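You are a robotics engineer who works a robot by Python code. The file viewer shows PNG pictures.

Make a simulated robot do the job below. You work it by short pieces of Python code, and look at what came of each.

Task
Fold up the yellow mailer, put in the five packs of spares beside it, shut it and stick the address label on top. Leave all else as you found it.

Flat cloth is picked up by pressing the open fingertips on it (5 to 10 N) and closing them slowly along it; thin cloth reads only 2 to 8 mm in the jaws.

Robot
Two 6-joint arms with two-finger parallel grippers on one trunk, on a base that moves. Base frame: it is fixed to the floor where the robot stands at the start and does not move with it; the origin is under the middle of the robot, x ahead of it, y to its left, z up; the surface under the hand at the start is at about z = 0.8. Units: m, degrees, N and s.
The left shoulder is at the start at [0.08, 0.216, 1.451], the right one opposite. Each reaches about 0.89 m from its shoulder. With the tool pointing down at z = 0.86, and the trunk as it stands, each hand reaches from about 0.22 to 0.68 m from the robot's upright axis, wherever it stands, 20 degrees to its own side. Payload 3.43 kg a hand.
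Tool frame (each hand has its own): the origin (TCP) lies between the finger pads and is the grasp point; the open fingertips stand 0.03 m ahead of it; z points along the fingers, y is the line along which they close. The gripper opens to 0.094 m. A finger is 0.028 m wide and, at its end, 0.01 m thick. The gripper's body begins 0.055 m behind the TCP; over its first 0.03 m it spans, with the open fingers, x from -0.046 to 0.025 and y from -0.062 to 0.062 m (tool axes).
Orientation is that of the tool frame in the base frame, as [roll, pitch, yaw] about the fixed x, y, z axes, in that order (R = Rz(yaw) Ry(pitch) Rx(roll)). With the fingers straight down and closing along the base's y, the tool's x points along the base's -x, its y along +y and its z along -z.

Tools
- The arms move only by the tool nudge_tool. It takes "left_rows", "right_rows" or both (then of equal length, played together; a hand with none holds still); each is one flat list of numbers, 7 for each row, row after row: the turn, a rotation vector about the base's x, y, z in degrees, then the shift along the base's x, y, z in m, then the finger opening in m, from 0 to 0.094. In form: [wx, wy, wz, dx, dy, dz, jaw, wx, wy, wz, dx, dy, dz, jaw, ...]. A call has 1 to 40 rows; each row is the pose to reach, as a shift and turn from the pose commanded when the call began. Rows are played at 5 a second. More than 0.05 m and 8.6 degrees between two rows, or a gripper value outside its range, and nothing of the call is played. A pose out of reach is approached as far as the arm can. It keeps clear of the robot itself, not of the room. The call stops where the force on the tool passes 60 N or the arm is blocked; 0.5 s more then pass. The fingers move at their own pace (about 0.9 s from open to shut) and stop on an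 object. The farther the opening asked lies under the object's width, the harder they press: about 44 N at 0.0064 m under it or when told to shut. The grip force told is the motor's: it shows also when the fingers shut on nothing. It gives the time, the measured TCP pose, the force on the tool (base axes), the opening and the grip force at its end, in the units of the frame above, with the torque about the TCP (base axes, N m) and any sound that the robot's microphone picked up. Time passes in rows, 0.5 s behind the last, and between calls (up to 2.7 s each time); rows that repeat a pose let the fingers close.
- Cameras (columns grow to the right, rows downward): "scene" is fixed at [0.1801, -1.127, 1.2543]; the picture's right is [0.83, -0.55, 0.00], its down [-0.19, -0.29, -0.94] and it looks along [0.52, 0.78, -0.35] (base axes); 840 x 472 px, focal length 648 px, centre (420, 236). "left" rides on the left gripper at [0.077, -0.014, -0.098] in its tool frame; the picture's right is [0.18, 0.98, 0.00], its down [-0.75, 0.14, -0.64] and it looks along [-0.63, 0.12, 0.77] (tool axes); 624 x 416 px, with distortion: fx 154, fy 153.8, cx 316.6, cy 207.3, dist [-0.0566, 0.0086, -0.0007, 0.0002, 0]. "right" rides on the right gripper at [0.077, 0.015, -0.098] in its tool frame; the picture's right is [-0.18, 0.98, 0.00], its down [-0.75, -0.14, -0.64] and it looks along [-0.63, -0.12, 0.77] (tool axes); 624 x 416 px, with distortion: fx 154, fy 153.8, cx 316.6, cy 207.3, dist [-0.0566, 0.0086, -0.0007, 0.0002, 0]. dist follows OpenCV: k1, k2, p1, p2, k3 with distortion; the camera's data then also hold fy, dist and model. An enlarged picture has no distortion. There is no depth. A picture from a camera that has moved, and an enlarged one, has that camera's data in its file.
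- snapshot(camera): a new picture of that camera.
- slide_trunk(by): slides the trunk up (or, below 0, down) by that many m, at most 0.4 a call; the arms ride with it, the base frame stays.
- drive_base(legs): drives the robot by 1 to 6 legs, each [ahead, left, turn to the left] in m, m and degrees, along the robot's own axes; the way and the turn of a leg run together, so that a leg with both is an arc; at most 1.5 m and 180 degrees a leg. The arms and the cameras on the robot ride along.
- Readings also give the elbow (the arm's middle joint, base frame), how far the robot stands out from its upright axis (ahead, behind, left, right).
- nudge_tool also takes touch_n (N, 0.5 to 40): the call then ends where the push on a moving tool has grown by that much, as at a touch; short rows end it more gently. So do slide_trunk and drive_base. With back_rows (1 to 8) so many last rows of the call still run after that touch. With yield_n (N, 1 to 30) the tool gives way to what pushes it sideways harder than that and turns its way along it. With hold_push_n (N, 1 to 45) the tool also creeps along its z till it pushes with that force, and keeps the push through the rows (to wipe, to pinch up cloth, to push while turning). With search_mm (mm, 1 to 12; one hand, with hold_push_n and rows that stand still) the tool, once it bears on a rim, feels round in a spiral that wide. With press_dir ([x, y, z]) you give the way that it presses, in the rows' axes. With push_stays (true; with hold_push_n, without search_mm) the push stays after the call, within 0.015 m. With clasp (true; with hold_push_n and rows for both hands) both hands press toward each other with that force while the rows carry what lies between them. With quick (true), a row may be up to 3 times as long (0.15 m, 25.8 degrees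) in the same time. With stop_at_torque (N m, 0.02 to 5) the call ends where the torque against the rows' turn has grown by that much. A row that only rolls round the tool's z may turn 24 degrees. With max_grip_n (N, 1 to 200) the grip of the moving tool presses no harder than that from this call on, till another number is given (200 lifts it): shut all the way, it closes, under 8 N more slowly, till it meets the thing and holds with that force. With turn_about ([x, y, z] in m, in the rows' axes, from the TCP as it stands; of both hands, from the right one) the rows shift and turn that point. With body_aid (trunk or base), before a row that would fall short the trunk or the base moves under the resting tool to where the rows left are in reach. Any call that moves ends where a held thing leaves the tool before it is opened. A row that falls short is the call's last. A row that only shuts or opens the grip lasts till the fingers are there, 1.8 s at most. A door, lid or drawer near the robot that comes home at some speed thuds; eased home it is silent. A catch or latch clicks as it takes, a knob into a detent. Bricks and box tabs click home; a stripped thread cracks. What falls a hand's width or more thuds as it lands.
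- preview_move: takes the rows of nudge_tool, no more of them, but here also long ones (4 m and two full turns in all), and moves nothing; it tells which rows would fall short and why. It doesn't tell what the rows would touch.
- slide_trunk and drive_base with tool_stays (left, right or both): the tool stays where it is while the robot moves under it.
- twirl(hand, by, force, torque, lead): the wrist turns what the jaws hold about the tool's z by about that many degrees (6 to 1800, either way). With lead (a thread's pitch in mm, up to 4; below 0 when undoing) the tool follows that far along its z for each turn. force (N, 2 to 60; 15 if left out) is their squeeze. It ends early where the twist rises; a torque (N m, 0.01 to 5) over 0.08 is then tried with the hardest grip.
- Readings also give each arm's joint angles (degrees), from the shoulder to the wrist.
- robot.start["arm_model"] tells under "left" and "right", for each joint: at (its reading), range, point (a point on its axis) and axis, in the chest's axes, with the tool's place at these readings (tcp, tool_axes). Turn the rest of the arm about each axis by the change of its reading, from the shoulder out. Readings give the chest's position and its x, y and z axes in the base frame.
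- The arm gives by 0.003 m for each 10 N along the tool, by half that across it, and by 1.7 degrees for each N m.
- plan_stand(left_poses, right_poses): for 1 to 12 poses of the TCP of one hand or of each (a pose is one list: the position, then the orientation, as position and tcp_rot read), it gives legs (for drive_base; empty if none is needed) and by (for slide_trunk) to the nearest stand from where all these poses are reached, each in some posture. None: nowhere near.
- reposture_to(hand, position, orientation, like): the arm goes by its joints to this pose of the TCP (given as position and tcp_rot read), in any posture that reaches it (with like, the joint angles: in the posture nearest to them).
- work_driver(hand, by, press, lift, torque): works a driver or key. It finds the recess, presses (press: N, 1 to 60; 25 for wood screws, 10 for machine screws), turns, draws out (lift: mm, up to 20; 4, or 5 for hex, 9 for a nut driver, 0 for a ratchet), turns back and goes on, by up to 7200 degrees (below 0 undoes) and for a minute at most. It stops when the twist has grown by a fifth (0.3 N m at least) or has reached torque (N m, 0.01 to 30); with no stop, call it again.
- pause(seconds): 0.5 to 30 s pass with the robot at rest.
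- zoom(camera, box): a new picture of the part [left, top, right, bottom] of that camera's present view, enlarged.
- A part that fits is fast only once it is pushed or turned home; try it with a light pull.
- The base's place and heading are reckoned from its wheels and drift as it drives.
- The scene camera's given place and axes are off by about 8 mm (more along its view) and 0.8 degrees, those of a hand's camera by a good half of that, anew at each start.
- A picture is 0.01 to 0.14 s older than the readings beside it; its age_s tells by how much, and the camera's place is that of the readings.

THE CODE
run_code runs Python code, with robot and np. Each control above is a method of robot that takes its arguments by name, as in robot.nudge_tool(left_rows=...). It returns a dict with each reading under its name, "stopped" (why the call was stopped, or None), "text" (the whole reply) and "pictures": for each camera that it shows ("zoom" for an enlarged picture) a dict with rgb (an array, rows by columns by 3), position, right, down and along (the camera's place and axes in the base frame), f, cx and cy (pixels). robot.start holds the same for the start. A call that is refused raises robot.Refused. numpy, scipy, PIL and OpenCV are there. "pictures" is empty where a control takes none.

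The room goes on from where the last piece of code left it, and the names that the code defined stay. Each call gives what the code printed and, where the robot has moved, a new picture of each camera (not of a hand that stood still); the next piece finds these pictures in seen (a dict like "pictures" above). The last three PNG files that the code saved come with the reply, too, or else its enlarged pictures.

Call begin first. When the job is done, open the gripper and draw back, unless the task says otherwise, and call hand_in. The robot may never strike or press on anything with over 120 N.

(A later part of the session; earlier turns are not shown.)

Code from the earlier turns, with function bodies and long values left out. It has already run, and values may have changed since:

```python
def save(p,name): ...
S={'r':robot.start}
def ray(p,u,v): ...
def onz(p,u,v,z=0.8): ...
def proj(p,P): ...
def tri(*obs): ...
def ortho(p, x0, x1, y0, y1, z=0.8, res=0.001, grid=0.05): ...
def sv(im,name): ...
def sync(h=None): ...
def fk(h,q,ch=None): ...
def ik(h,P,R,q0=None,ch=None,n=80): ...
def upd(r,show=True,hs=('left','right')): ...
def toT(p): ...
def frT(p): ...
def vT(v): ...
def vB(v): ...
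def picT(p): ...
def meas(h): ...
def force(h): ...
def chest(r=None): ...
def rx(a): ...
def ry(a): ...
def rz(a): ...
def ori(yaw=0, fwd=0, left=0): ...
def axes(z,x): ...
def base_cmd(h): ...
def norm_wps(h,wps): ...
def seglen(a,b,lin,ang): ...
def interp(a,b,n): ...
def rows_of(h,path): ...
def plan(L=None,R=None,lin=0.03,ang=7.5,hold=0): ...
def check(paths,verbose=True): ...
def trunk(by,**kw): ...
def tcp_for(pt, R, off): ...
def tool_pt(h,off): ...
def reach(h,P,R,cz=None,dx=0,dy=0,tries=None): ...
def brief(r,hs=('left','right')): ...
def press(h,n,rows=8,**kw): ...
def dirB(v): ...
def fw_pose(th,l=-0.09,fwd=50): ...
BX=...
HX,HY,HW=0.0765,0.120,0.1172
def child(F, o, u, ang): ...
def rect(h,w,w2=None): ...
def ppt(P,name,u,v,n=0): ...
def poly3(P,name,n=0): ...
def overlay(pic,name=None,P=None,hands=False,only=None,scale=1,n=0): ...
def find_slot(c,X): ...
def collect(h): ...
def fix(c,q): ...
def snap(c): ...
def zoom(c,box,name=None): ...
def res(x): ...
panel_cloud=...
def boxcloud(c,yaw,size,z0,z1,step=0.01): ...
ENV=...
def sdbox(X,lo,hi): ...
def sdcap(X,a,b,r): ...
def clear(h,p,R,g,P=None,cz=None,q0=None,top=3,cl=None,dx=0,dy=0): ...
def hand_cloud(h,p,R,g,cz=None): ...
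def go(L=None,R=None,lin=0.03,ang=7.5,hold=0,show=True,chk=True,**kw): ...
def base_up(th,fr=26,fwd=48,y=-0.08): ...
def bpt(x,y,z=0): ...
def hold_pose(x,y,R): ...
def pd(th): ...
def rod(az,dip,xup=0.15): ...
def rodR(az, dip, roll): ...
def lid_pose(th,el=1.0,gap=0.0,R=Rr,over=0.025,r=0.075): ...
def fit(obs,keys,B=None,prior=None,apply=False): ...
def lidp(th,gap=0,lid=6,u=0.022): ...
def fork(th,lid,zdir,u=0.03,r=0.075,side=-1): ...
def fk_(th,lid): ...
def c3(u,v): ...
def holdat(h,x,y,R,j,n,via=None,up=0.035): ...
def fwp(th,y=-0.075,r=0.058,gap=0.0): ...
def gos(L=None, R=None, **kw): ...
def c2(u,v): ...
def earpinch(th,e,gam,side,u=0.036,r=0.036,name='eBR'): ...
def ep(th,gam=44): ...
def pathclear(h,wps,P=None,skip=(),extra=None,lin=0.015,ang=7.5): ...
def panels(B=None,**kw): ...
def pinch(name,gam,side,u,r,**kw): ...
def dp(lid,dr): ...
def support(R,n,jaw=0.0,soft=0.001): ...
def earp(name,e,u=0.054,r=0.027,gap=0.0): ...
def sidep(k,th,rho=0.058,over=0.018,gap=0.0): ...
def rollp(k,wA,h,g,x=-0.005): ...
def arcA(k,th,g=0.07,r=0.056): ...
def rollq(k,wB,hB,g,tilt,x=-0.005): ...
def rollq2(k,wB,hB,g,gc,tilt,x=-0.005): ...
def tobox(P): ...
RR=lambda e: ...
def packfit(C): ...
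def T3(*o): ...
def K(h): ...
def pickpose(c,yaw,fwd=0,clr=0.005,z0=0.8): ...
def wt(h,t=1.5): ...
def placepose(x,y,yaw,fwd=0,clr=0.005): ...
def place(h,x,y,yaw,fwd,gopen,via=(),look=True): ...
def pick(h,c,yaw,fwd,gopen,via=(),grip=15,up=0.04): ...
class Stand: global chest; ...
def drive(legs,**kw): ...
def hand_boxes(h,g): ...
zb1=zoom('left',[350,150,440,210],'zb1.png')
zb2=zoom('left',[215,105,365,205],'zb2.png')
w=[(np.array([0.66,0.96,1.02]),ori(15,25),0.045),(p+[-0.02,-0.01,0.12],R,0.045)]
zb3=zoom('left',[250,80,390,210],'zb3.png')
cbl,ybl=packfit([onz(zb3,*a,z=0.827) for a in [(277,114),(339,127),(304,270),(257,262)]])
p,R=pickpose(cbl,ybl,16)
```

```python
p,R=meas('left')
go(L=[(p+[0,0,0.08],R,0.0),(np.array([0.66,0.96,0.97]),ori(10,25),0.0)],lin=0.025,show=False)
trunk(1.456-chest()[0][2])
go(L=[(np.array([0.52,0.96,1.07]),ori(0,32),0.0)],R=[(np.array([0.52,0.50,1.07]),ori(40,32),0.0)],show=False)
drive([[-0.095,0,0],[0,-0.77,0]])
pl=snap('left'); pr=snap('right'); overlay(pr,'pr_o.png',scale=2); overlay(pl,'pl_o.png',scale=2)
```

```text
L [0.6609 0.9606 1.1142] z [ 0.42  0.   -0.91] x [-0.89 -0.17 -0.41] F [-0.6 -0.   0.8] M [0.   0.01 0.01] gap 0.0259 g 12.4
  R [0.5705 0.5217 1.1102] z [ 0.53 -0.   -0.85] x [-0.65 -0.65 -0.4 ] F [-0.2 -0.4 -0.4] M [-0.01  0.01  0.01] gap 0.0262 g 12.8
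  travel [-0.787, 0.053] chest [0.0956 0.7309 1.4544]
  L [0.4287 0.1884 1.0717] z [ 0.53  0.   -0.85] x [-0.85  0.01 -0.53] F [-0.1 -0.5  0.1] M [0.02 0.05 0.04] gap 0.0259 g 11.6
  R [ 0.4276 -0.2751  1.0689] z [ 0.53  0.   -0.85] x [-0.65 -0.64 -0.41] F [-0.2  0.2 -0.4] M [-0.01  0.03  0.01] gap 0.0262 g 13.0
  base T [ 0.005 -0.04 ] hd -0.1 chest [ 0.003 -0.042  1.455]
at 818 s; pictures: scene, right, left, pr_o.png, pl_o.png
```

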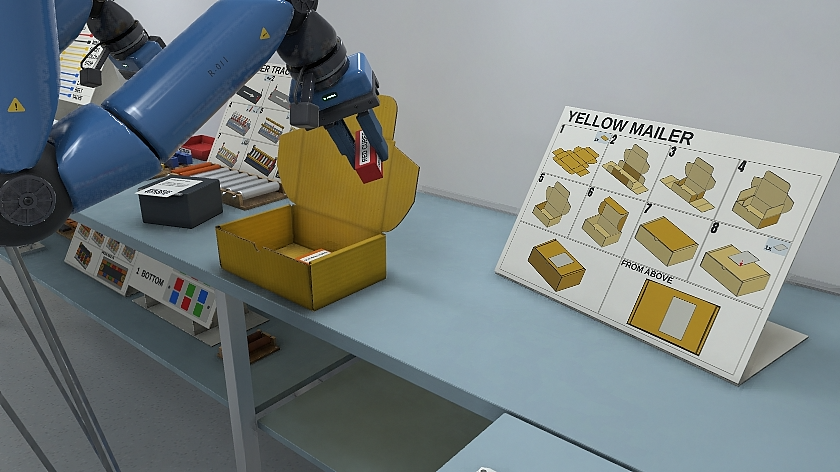

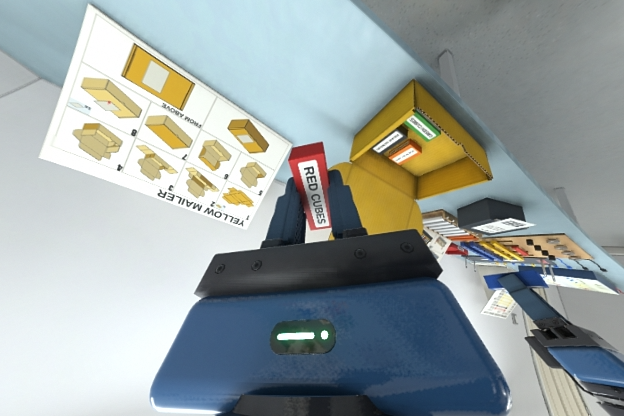

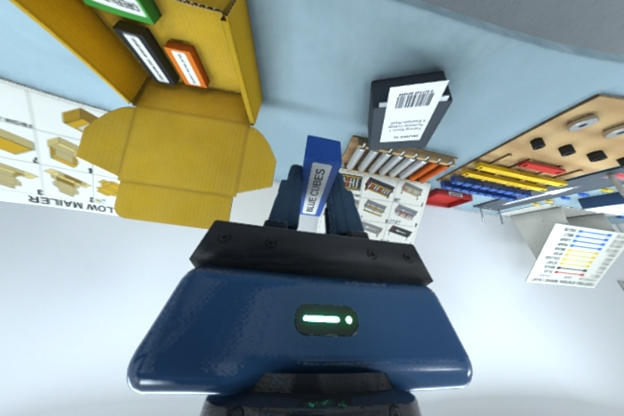

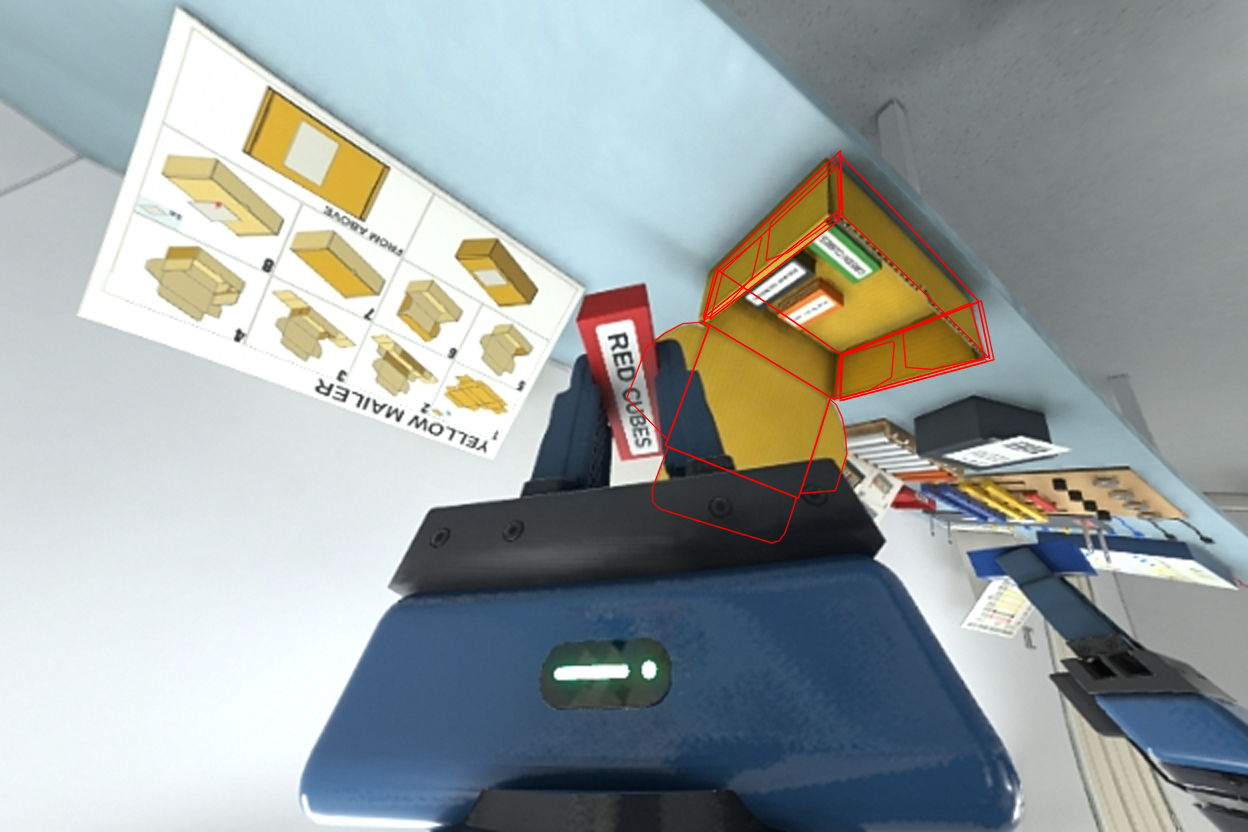

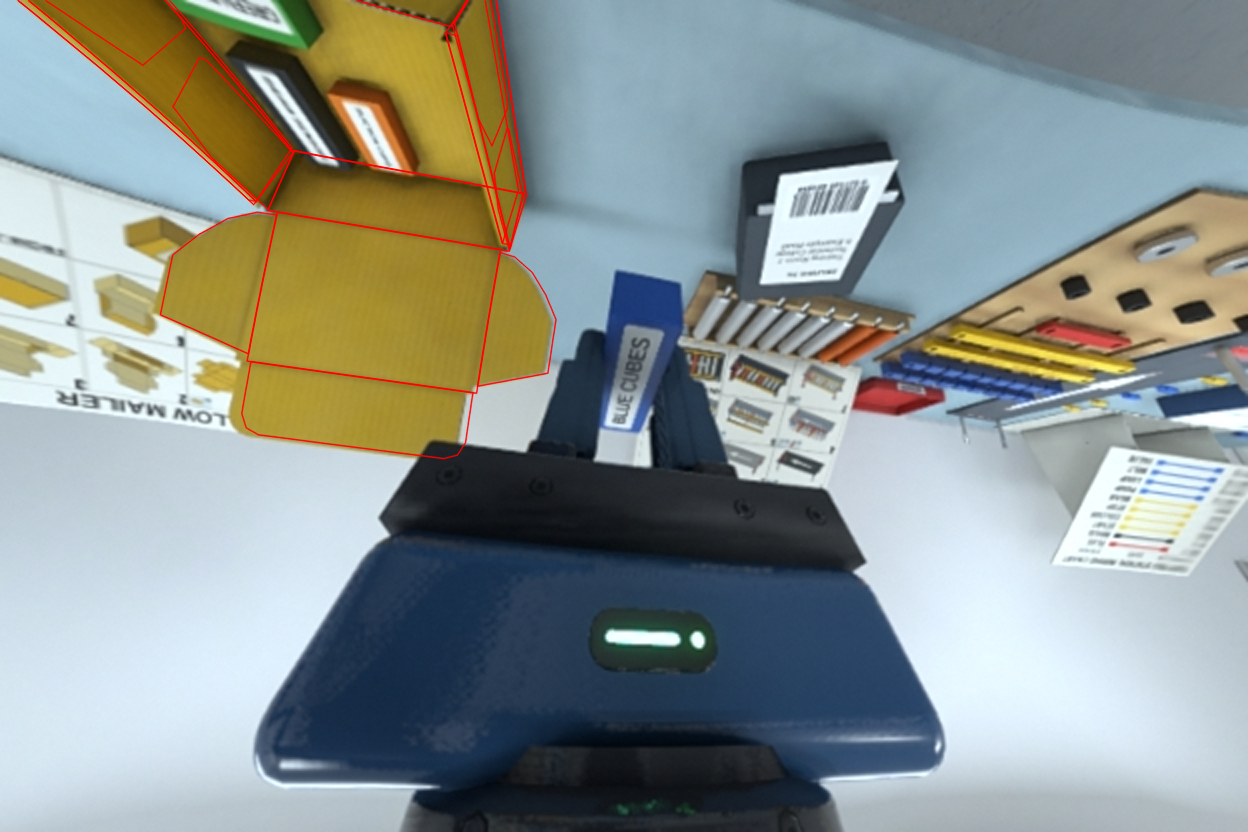

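```python
go(L=[(np.array([0.42,0.14,1.0]),ori(0,12),0.0)],R=[(np.array([0.43,-0.17,1.0]),ori(20,12),0.0)],hold=1)
zl=zoom('left',[40,20,320,260],'zl.png'); zr=zoom('right',[300,30,600,260],'zr.png')
overlay(zl,'zl_o.png',scale=2); overlay(zr,'zr_o.png',scale=2)
```

```text
L [0.4205 0.1425 0.9995] z [ 0.2   0.   -0.98] x [-0.98 -0.   -0.2 ] F [-0.3 -0.1 -0.3] M [-0.02  0.01  0.  ] gap 0.0259 g 11.6
  R [ 0.4291 -0.165   0.9997] z [ 0.21 -0.01 -0.98] x [-0.92 -0.34 -0.19] F [0.5 0.5 0.5] M [ 0.02  0.03 -0.01] gap 0.0262 g 12.4
at 820 s; pictures: scene, right, left, zr.png, zl_o.png, zr_o.png
```

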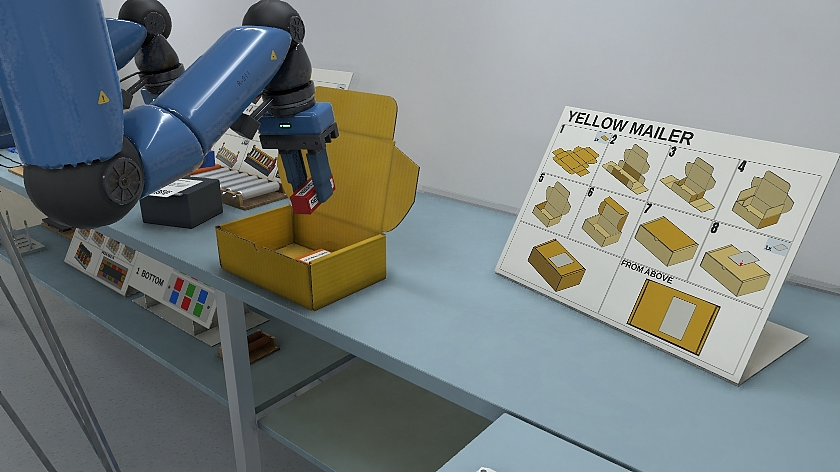

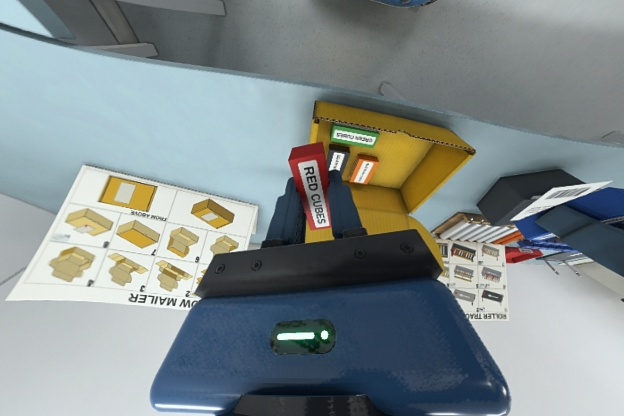

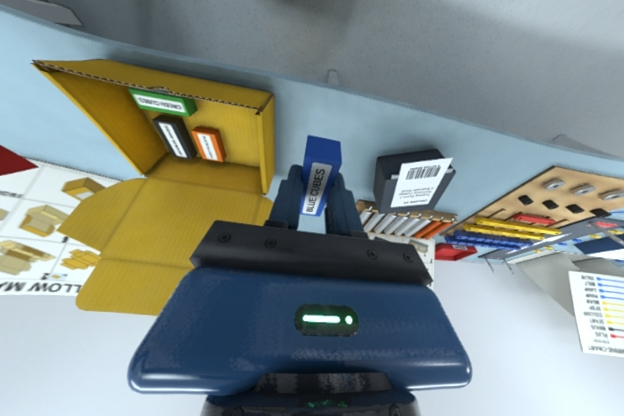

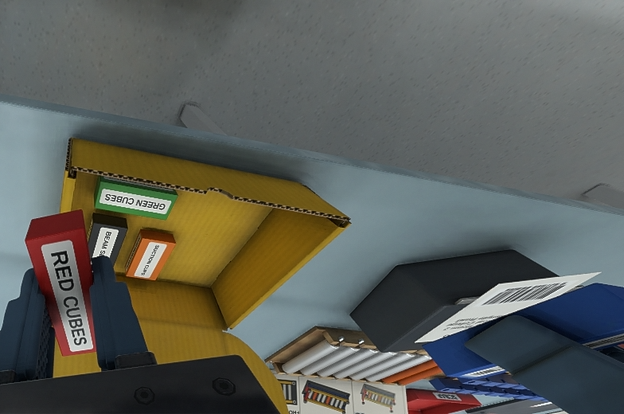

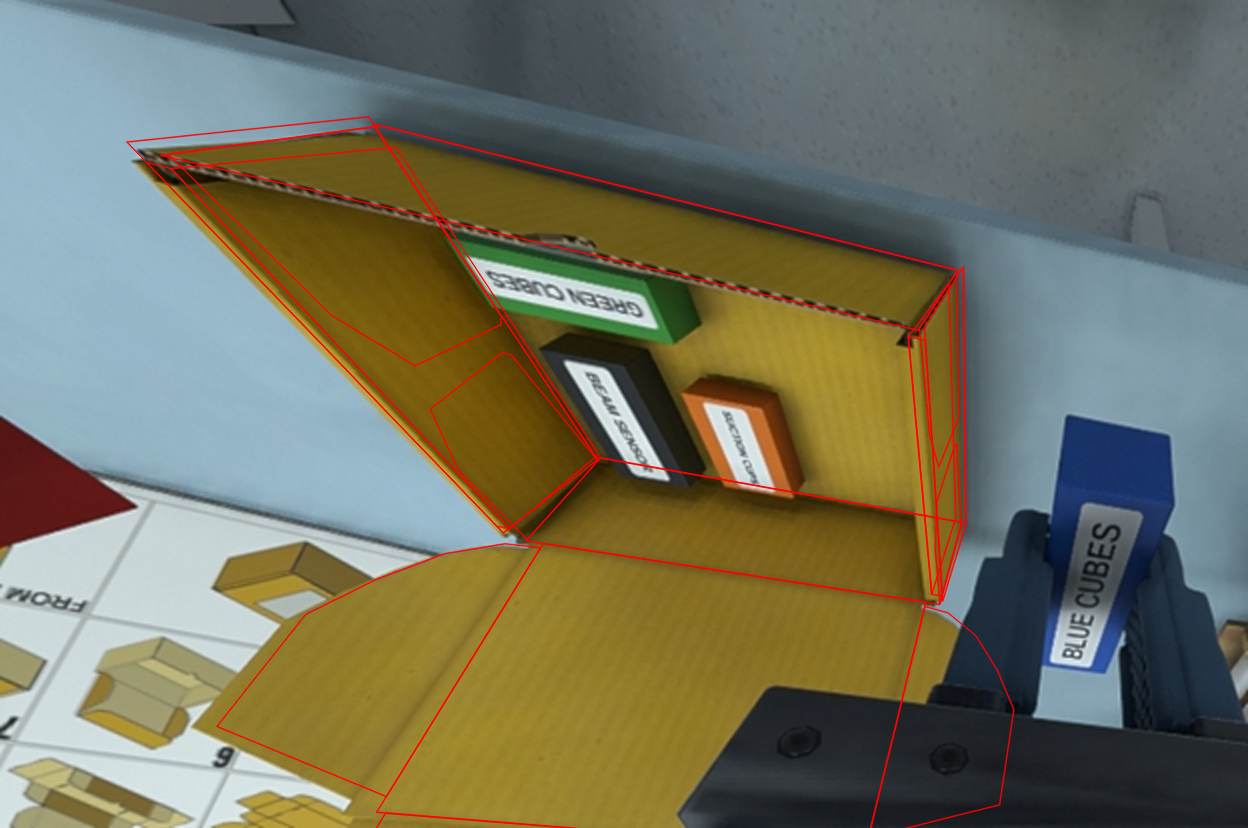

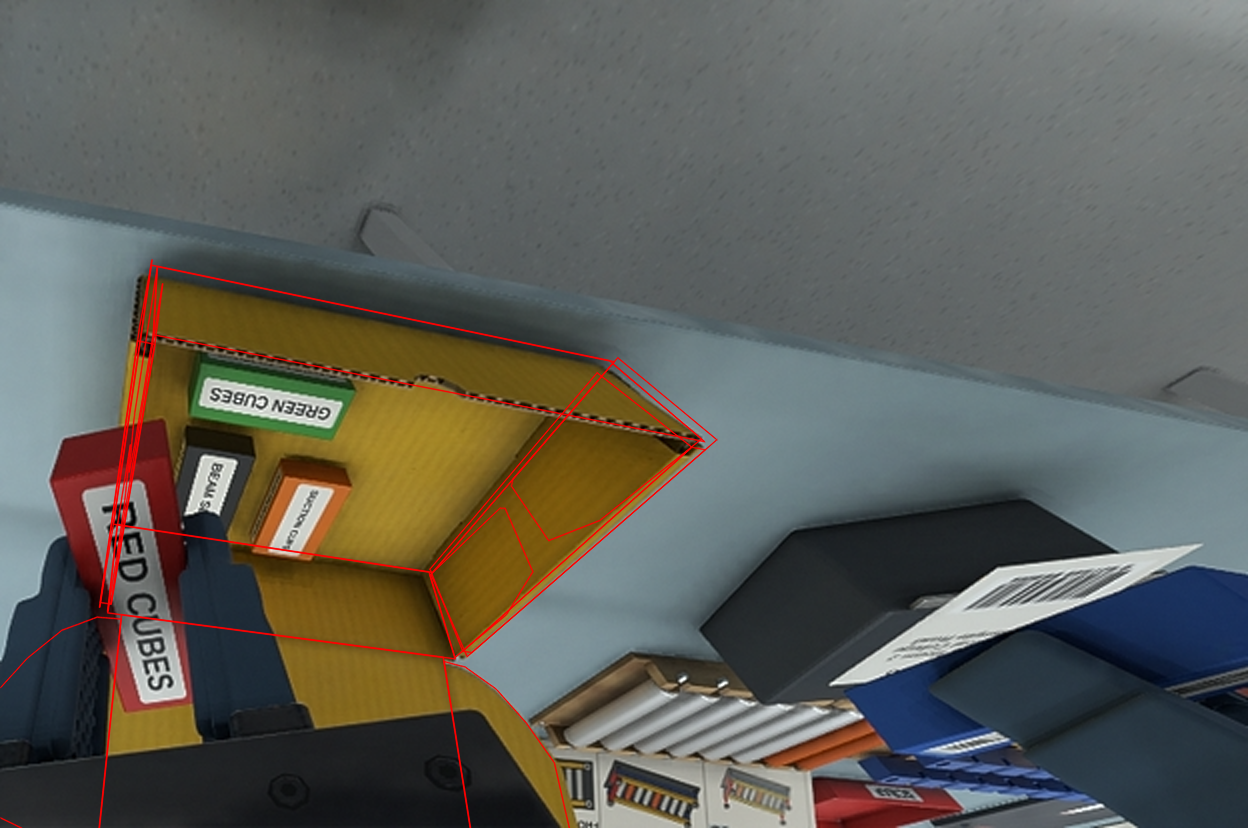

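```python
obs=[(zl,'front',(0.075,HW,0),c2(143,153)),(zl,'front',(0.075,-HW,0),c2(917,333)),(zl,'front',(0,-HW,-0.0015),c2(955,277)),(zl,'base',(0.075,-0.1115,0.0015),c2(601,463)),
(zr,'front',(0.075,HW,0),c2(140,338)),(zr,'front',(0.075,-HW,0),c2(700,441)),(zr,'base',(0.075,0.1115,0.0015),c2(431,573)),(zr,'oR',(0.002,-0.0785,0),c2(140,278))]
D=fit(obs,['cx','cy','yaw','front'],apply=True)
print('green',[tobox(onz(zr,*c2(*a),z=0.830)) for a in[(203,355),(341,384),(332,440),(191,417)]])
print('orange',[tobox(onz(zl,*c2(*a),z=0.822)) for a in[(682,396),(752,406),(793,497),(728,487)]])
go(L=[(np.array([0.42,0.20,1.0]),ori(0,14),0.0)],show=False)
place('right',-0.038,0.047,90,0,0.034,via=[(np.array([0.44,-0.10,0.96]),ori(60,3),0.0)])
```

```text
{'cx': 0.4883, 'cy': -0.0525, 'yaw': -0.1, 'front': 88.0} err mm [2.7 2.5 2.6 4.3 2.3 0.6 6.7 3.1]
green [array([-0.0585, -0.0886,  0.0285]), array([-0.0566, -0.02  ,  0.0285]), array([-0.0284, -0.0115,  0.0285]), array([-0.0281, -0.0874,  0.0285])]
orange [array([ 0.003 , -0.0271,  0.0205]), array([0.001 , 0.0093, 0.0205]), array([0.0603, 0.0142, 0.0205]), array([ 0.0611, -0.0252,  0.0205])]
  path 20 ikerr 0.0002 {'F': (7, 'front', 17), 'f': (11, 'front', 18), 'body': (27, 'front', 19), 'bbox': (46, 'iL', 19), 'house': (98, 'lid', 15)}
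  R [ 0.4495 -0.0065  0.8505] z [-0.01  0.01 -1.  ] x [-0.   -1.   -0.01] F [ 0.5 -0.2 -0.7] M [-0.02 -0.03  0.  ] gap 0.0262 g 12.9
  R [ 0.4505 -0.0073  0.8387] z [-0.    0.01 -1.  ] x [-0.   -1.   -0.01] F [-0.2 -0.3  0.7] M [-0.03 -0.02 -0.02] gap 0.0262 g 13.1
  STOPPED stopped in row 8 (right hand): the force on the tool changed by as much as was asked; the commanded pose now l
  R [ 0.4506 -0.0052  0.8385] z [ 0. -0. -1.] x [-0. -1. -0.] F [ 0.6 -0.5  0.2] M [0.03 0.03 0.  ] gap 0.0342 g 0.0
  R [ 0.451  -0.0038  0.9431] z [ 0. -0. -1.] x [-0. -1. -0.] F [ 0.  -0.3 -0.5] M [-0.03  0.01  0.01] gap 0.0342 g 0.1
at 833 s; pictures: scene, right, left
```

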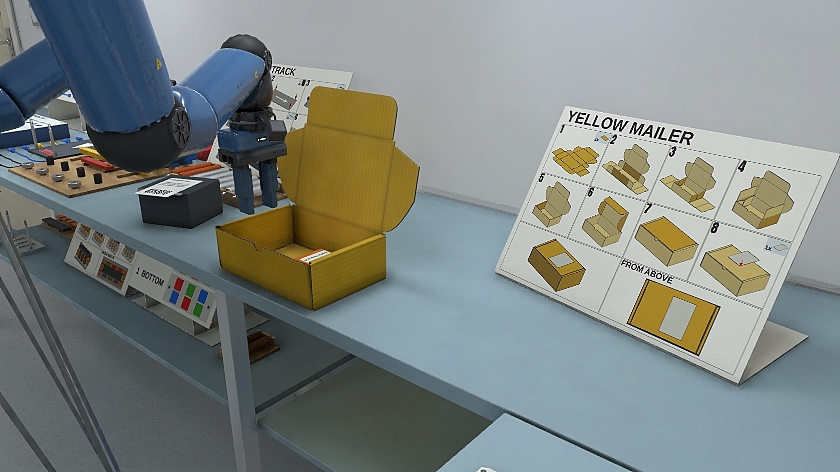

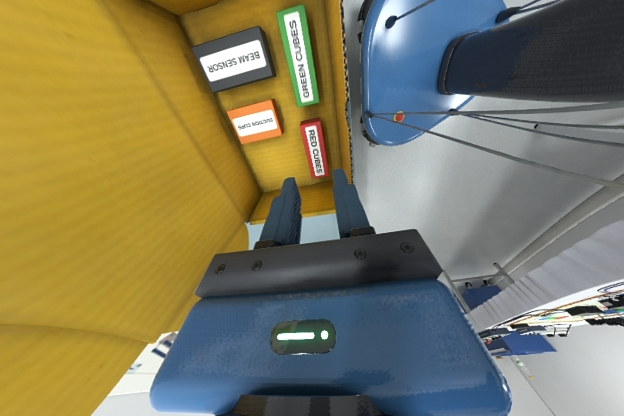

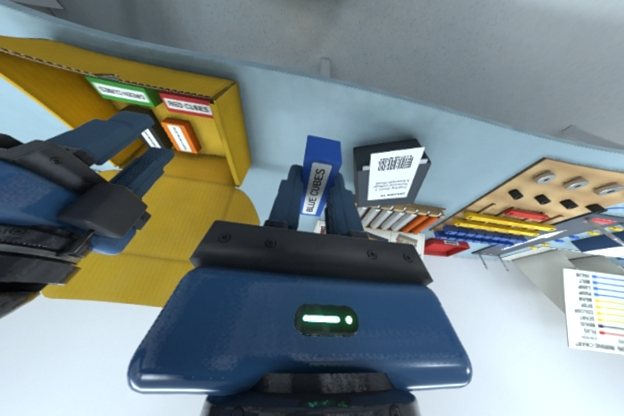

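```python
go(R=[(np.array([0.44,-0.10,0.96]),ori(60,3),0.034),(np.array([0.42,-0.27,0.99]),ori(10,14),0.034)],show=False)
place('left',0.028,0.058,0,16,0.036,via=[(np.array([0.47,0.08,0.96]),ori(0,16),0.0)])
pl=snap('left'); overlay(pl,'pl_o.png',scale=2)
```

```text
path 23 ikerr 0.0002 {'f': (17, 'base', 22), 'body': (20, 'iL', 22), 'F': (21, 'iL', 20), 'cam': (33, 'front', 22), 'bbox': (41, 'lid', 21)}
  L [0.5101 0.0068 0.8533] z [ 0.27 -0.   -0.96] x [-0.96  0.   -0.27] F [-0.3 -0.2 -1.1] M [-0.03  0.01 -0.01] gap 0.0259 g 12.2
  L [0.5105 0.0074 0.8405] z [ 0.27 -0.   -0.96] x [-0.96  0.   -0.27] F [0.1 0.4 0.5] M [ 0.04 -0.03  0.03] gap 0.0259 g 12.6
  STOPPED stopped in row 8 (left hand): the force on the tool changed by as much as was asked; the commanded pose now li
  L [0.5109 0.0028 0.8404] z [ 0.27 -0.   -0.96] x [-0.96  0.   -0.27] F [-0.2 -0.  -0.6] M [-0.02  0.02 -0.01] gap 0.0364 g 0.1
  L [0.5114 0.0037 0.9457] z [ 0.28 -0.   -0.96] x [-0.96  0.   -0.28] F [ 0.7 -0.  -0.2] M [0.01 0.05 0.02] gap 0.0364 g 0.0
at 849 s; pictures: scene, right, left, pl_o.png
```

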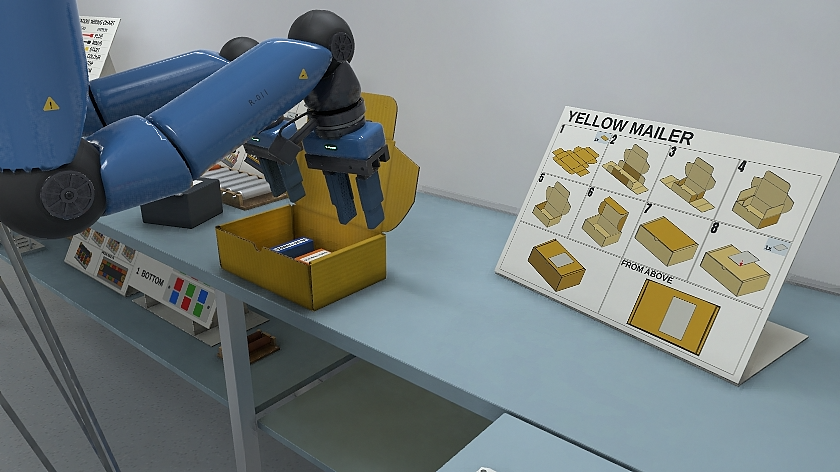

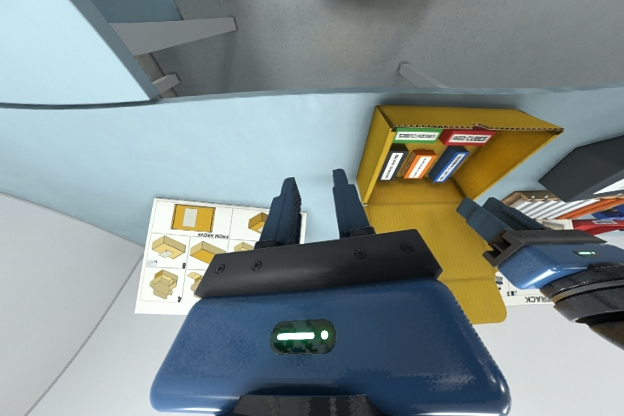

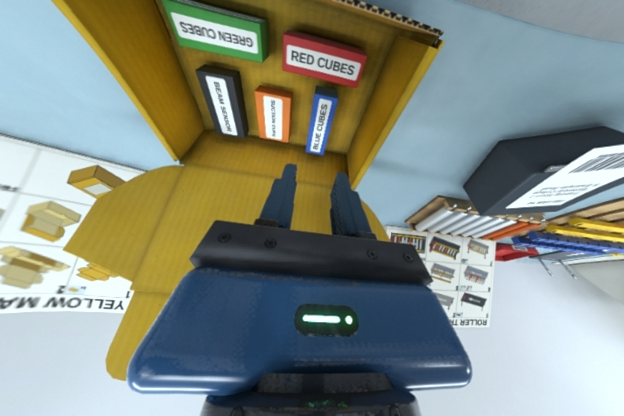

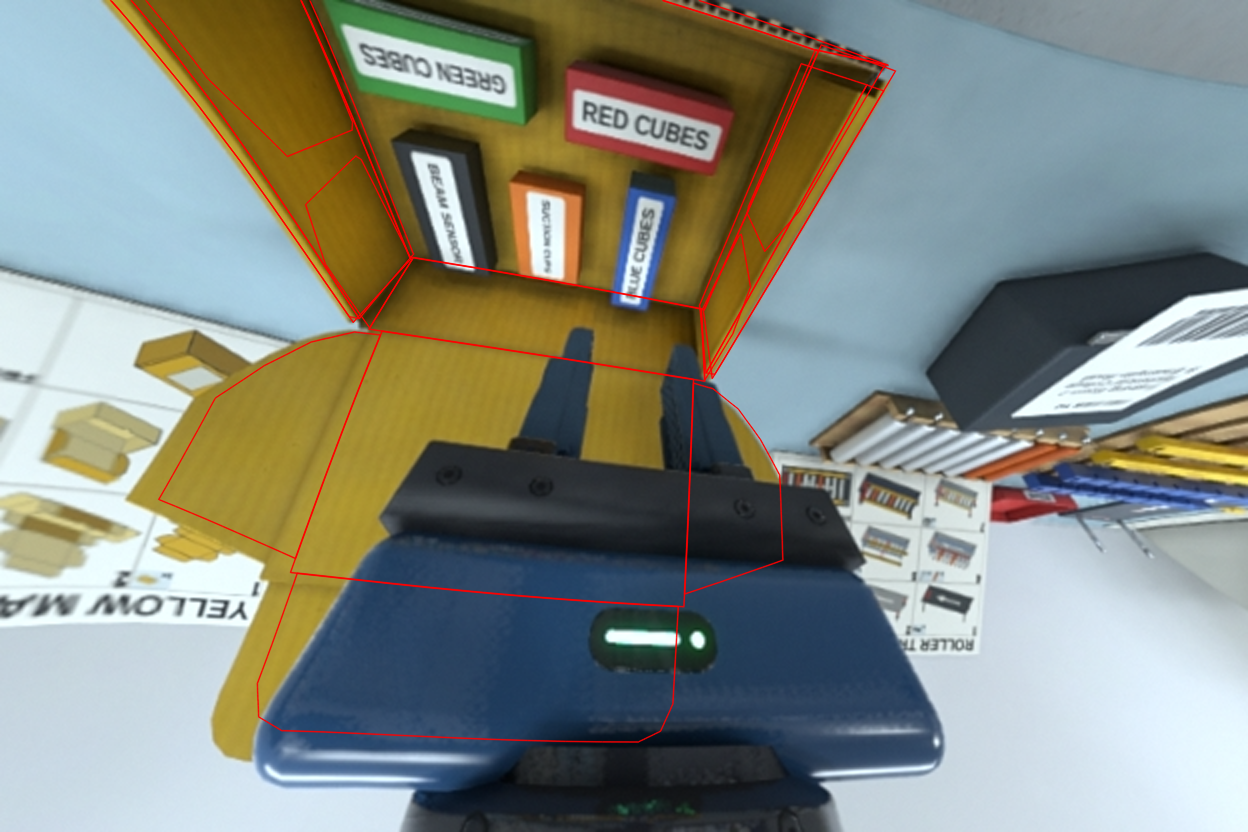

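```python
go(L=[(np.array([0.47,0.08,0.97]),ori(0,25),0.036),(np.array([0.47,0.17,1.02]),ori(0,55),0.036)],R=[(np.array([0.47,-0.28,1.02]),ori(0,55),0.034)],hold=1)
zl=zoom('left',[60,20,330,240],'zl.png'); zr=zoom('right',[300,10,570,230],'zr.png'); zs=zoom('scene',[170,70,600,320],'zs.png')
overlay(zl,'zl_o.png',scale=2,only=['lid','tuck','dL','dR','back','front']); overlay(zr,'zr_o.png',scale=2,only=['lid','tuck','dL','dR','back','front']); overlay(zs,'zs_o.png',scale=2,only=['lid','tuck','dL','dR','back','front'])
```

```text
L [0.4681 0.1711 1.0219] z [ 0.82  0.01 -0.57] x [-0.58 -0.   -0.82] F [ 0.4  0.9 -0.1] M [ 0.04  0.02 -0.01] gap 0.0364 g 0.1
  R [ 0.4687 -0.2789  1.0196] z [ 0.82 -0.   -0.57] x [-0.57  0.   -0.82] F [-0.3 -0.1 -0.3] M [-0.01  0.   -0.02] gap 0.0342 g 0.1
at 851 s; pictures: scene, right, left, zl_o.png, zr_o.png, zs_o.png
```

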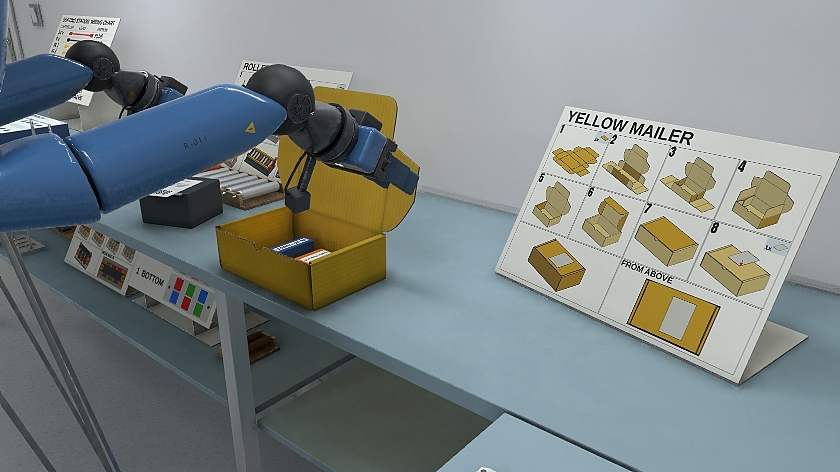

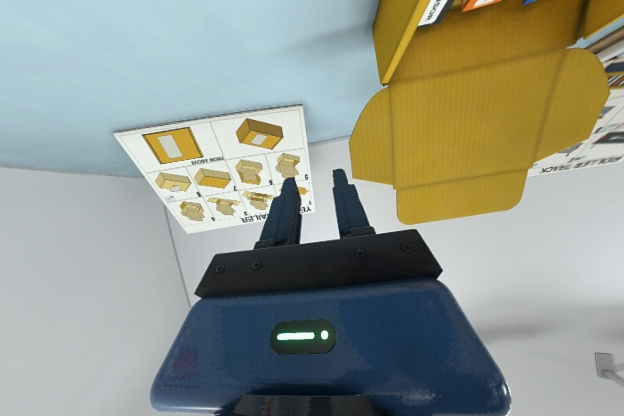

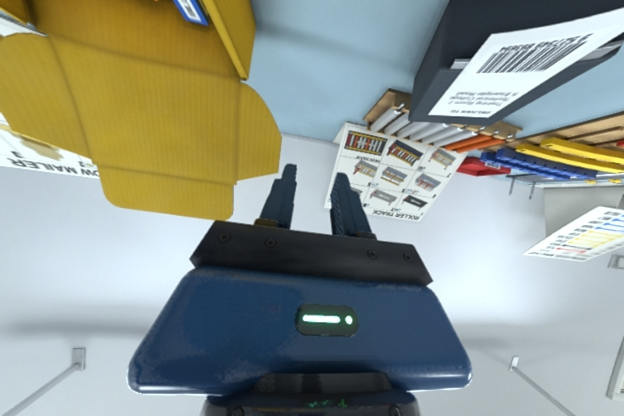

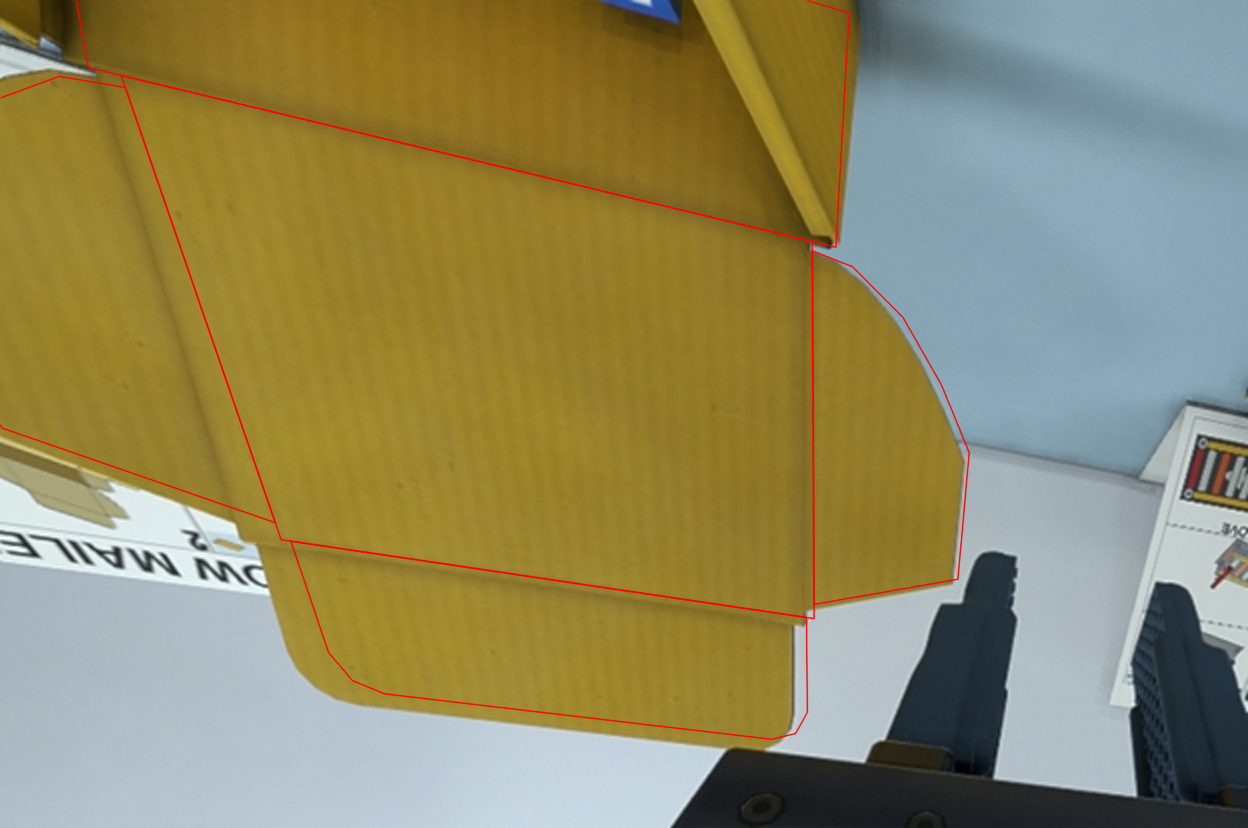

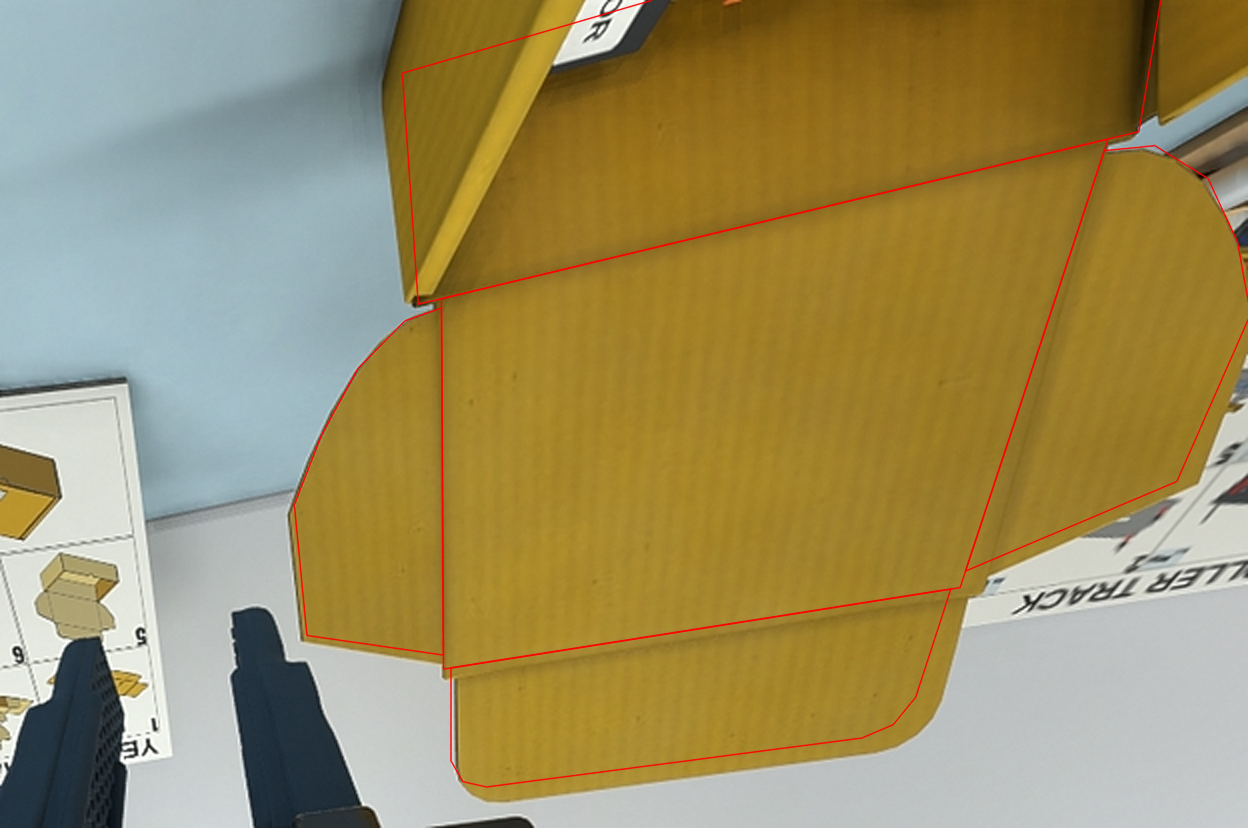

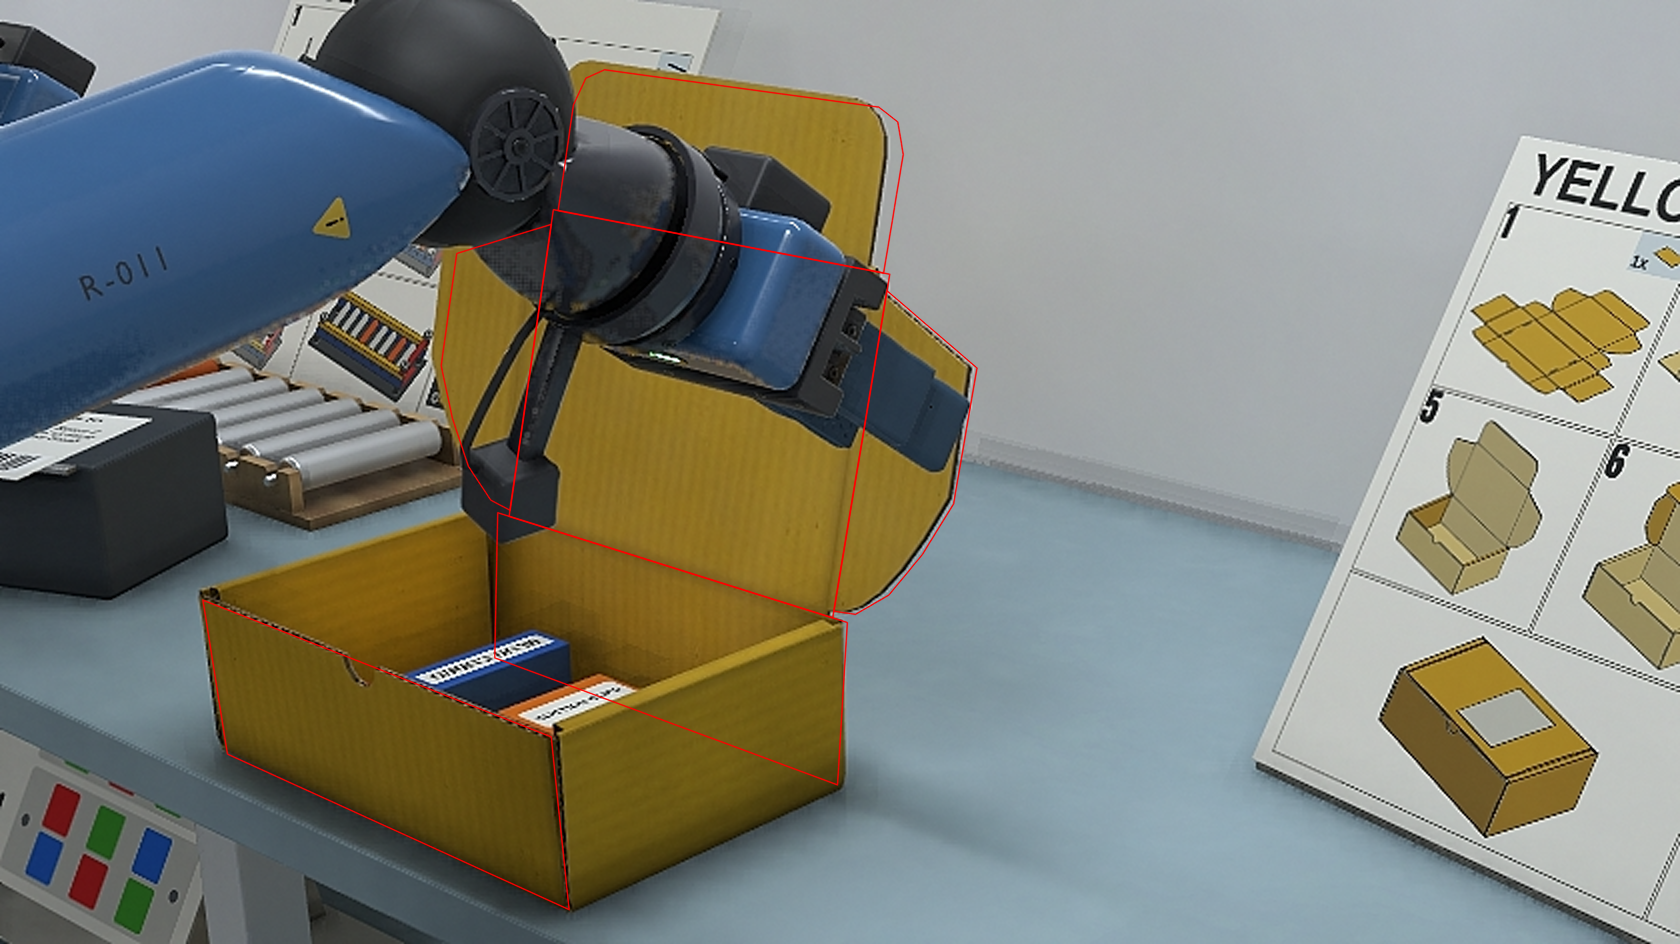

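```python
pts={'lidFR':((243,541),(444,678)),'lidFL':((806,625),(982,596)),'tuckR0':((259,545),(457,678)),'tuckL0':((795,626),(968,599)),'dLc':((953,583),(1199,481)),'rootR':((96,74),(436,309)),'rootL':((812,251),(1106,153)),'dRtop':((236,519),(444,663)),'dLtop':((807,610),(987,576))}
X={}
for k,(a,b) in pts.items():
    X[k],e=tri((zl,*c2(*a)),(zr,*c2(*b))); print(k,np.round(X[k],4),tobox(X[k]),e)
V=(X['lidFR']+X['lidFL']-X['rootR']-X['rootL'])/2; print('lid lean',np.degrees(np.arctan2(V[0],V[2])),np.linalg.norm(V))
Y=X['lidFL']-X['lidFR']; print('yaw',np.degrees(np.arctan2(-Y[0],Y[1])),np.linalg.norm(Y))
n=np.cross(Y,V); n/=np.linalg.norm(n); o=(X['rootR']+X['rootL'])/2; Vh=V/np.linalg.norm(V); Yh=Y/np.linalg.norm(Y)
def onlid(pic,px):
    a,d=ray(pic,*c2(*px)); P_=a+d*((o-a)@n)/(d@n); return np.round([(P_-o)@Vh,(P_-o)@Yh],4)
print('tuck top',[onlid(zr,a) for a in[(500,801),(700,778),(870,752),(457,760),(935,712)]],[onlid(zl,a) for a in[(365,706),(720,747),(288,652),(793,712)]])
print('dL',[onlid(zl,a) for a in[(812,251),(850,272),(900,325),(935,390),(963,458),(953,583)]])
print('dR',[onlid(zr,a) for a in[(436,309),(405,321),(357,369),(320,435),(289,514),(301,639)]])
```

```text
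lidFR [ 0.6052 -0.1643  1.022 ] [ 0.1171 -0.1117  0.2205] [0.0006, 0.0006]
lidFL [0.6067 0.0555 1.0228] [0.1183 0.1081 0.2213] [0.0006, 0.0006]
tuckR0 [ 0.6051 -0.1586  1.0228] [ 0.1169 -0.106   0.2213] [0.0007, 0.0007]
tuckL0 [0.6069 0.0506 1.0236] [0.1185 0.1032 0.2221] [0.0002, 0.0002]
dLc [0.5999 0.1209 0.9921] [0.1114 0.1735 0.1906] [0.0005, 0.0005]
rootR [ 0.5713 -0.164   0.8788] [ 0.0831 -0.1115  0.0773] [0.0008, 0.0008]
rootL [0.5741 0.0562 0.8787] [0.0857 0.1088 0.0772] [0.0004, 0.0004]
dRtop [ 0.6032 -0.1642  1.0143] [ 0.115  -0.1117  0.2128] [0.0013, 0.0013]
dLtop [0.6053 0.0558 1.0152] [0.1169 0.1084 0.2137] [0.0001, 0.0001]
lid lean 13.038911114501257 0.14747793386141392
yaw -0.3773382419227086 0.21975918384652315
tuck top [array([ 0.2165, -0.0835]), array([0.2177, 0.0092]), array([0.2153, 0.0818]), array([ 0.1908, -0.1042]), array([0.1992, 0.1047])] [array([ 0.2152, -0.0806]), array([0.2154, 0.0704]), array([ 0.1933, -0.105 ]), array([0.1917, 0.1047])]
dL [array([-0.0002,  0.1104]), array([0.0036, 0.1246]), array([0.0175, 0.1445]), array([0.0381, 0.1602]), array([0.062 , 0.1743]), array([0.1165, 0.1753])]
dR [array([ 0.0007, -0.11  ]), array([ 0.0023, -0.1217]), array([ 0.0148, -0.1409]), array([ 0.0355, -0.1575]), array([ 0.0635, -0.1734]), array([ 0.1185, -0.1737])]
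at 851 s; pictures: none, as the robot has not moved
```

```python
BX['c']=np.array([0.4878,-0.0538,0.8015]); BX.update(yaw=-0.45,back=83,lid=-6,dL=-1,dR=9,front=88.5,tuck=0)
for k in('rails','tray','pins','wall'): ENV.pop(k,None)
def wallgrip(k,x=-0.04,fwd=15,h=0.056,g=0.03):
    s=1 if k=='L' else -1; R=rz(BX['yaw'])*ori(0,fwd)
    return (tcp_for(bpt(x,s*(HY-0.0022),h),R,[0,0,0.03]),R,g)
wl=wallgrip('L'); print(clear('left',*wl,top=4))
LH={'lh':hand_cloud('left',wl[0],wl[1],0.01)}
for gam,u,r in[(-30,0.046,-0.075),(-45,0.046,-0.083),(-60,0.042,-0.084)]:
    for side in(1,-1):
        q=None; out=[]
        for t in(0,30,60,97):
            p,R,P=pinch('tuck',gam,side,u,r,tuck=t); cl=panel_cloud(P); cl.pop('tuck'); cl.update(LH)
            e,q,d=clear('right',p,R,0.012,cl=cl,q0=q,top=2); out.append((float(e),q,d))
        print(gam,side); [print('    ',o) for o in out]
```

```text
(np.float64(0.0), [-20, -5, 0, 101, -5, -82, 20], {'f': (9, 'iL'), 'F': (9, 'iL'), 'body': (55, 'oL'), 'house': (84, 'oL')})
-30 1
     (0.0029, [-1, 41, 0, 67, 34, -115, 108], {'f': (38, 'lid'), 'F': (59, 'lid')})
     (0.0001, [-1, 20, 0, 101, 30, -102, 98], {'f': (38, 'lid'), 'F': (59, 'lid')})
     (0.0, [-2, 0, 0, 115, 31, -70, 80], {'f': (38, 'lid'), 'F': (59, 'lid')})
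     (0.0, [-2, -13, 0, 101, 82, -28, 9], {'f': (35, 'lid'), 'F': (56, 'lid')})
-30 -1
     (0.0027, [-1, 41, 0, 67, 34, -115, -72], {'f': (38, 'lid'), 'F': (59, 'lid')})
     (0.0001, [-1, 20, 0, 101, 30, -102, -82], {'f': (38, 'lid'), 'F': (59, 'lid')})
     (0.0, [-2, 0, 0, 115, 30, -70, -100], {'f': (38, 'lid'), 'F': (59, 'lid')})
     (0.0, [-2, -13, 0, 101, 82, -28, -171], {'f': (35, 'lid'), 'F': (56, 'lid')})
-45 1
     (0.0, [5, 38, 0, 65, 48, -111, 106], {'f': (35, 'lid'), 'F': (52, 'lid')})
     (0.0, [6, 20, 0, 95, 47, -99, 92], {'f': (35, 'lid'), 'F': (52, 'lid')})
     (0.0, [7, 3, 0, 106, 52, -76, 65], {'f': (35, 'lid'), 'F': (52, 'lid')})
     (0.0, [9, -6, 0, 94, 86, -53, 5], {'f': (33, 'lid'), 'F': (48, 'dR')})
-45 -1
     (0.0, [5, 38, 0, 65, 48, -111, -74], {'f': (35, 'lid'), 'F': (52, 'lid')})
     (0.0, [6, 20, 0, 95, 47, -99, -88], {'f': (35, 'lid'), 'F': (52, 'lid')})
     (0.0, [7, 3, 0, 106, 52, -76, -115], {'f': (35, 'lid'), 'F': (52, 'lid')})
     (0.0154, [9, -6, 0, 94, 86, -53, -172], {'f': (33, 'lid'), 'F': (48, 'dR')})
-60 1
     (0.0, [9, 36, 0, 59, 61, -106, 102], {'f': (29, 'lid'), 'F': (41, 'lid')})
     (0.0, [10, 21, 0, 83, 62, -97, 83], {'f': (29, 'lid'), 'F': (41, 'lid')})
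     (0.0, [12, 9, 0, 92, 68, -83, 54], {'f': (29, 'lid'), 'F': (41, 'lid')})
     (0.0, [13, 3, 0, 83, 88, -73, 2], {'f': (26, 'lid'), 'body': (27, 'dR')})
-60 -1
     (0.0, [9, 36, 0, 59, 61, -106, -78], {'f': (29, 'lid'), 'F': (41, 'lid')})
     (0.0, [10, 21, 0, 83, 62, -97, -97], {'f': (29, 'lid'), 'F': (41, 'lid')})
     (0.0, [12, 9, 0, 92, 68, -83, -126], {'f': (29, 'lid'), 'F': (41, 'lid')})
     (0.0302, [13, 3, 0, 83, 88, -73, -172], {'f': (26, 'lid'), 'F': (36, 'dR')})
at 851 s; pictures: none, as the robot has not moved
```

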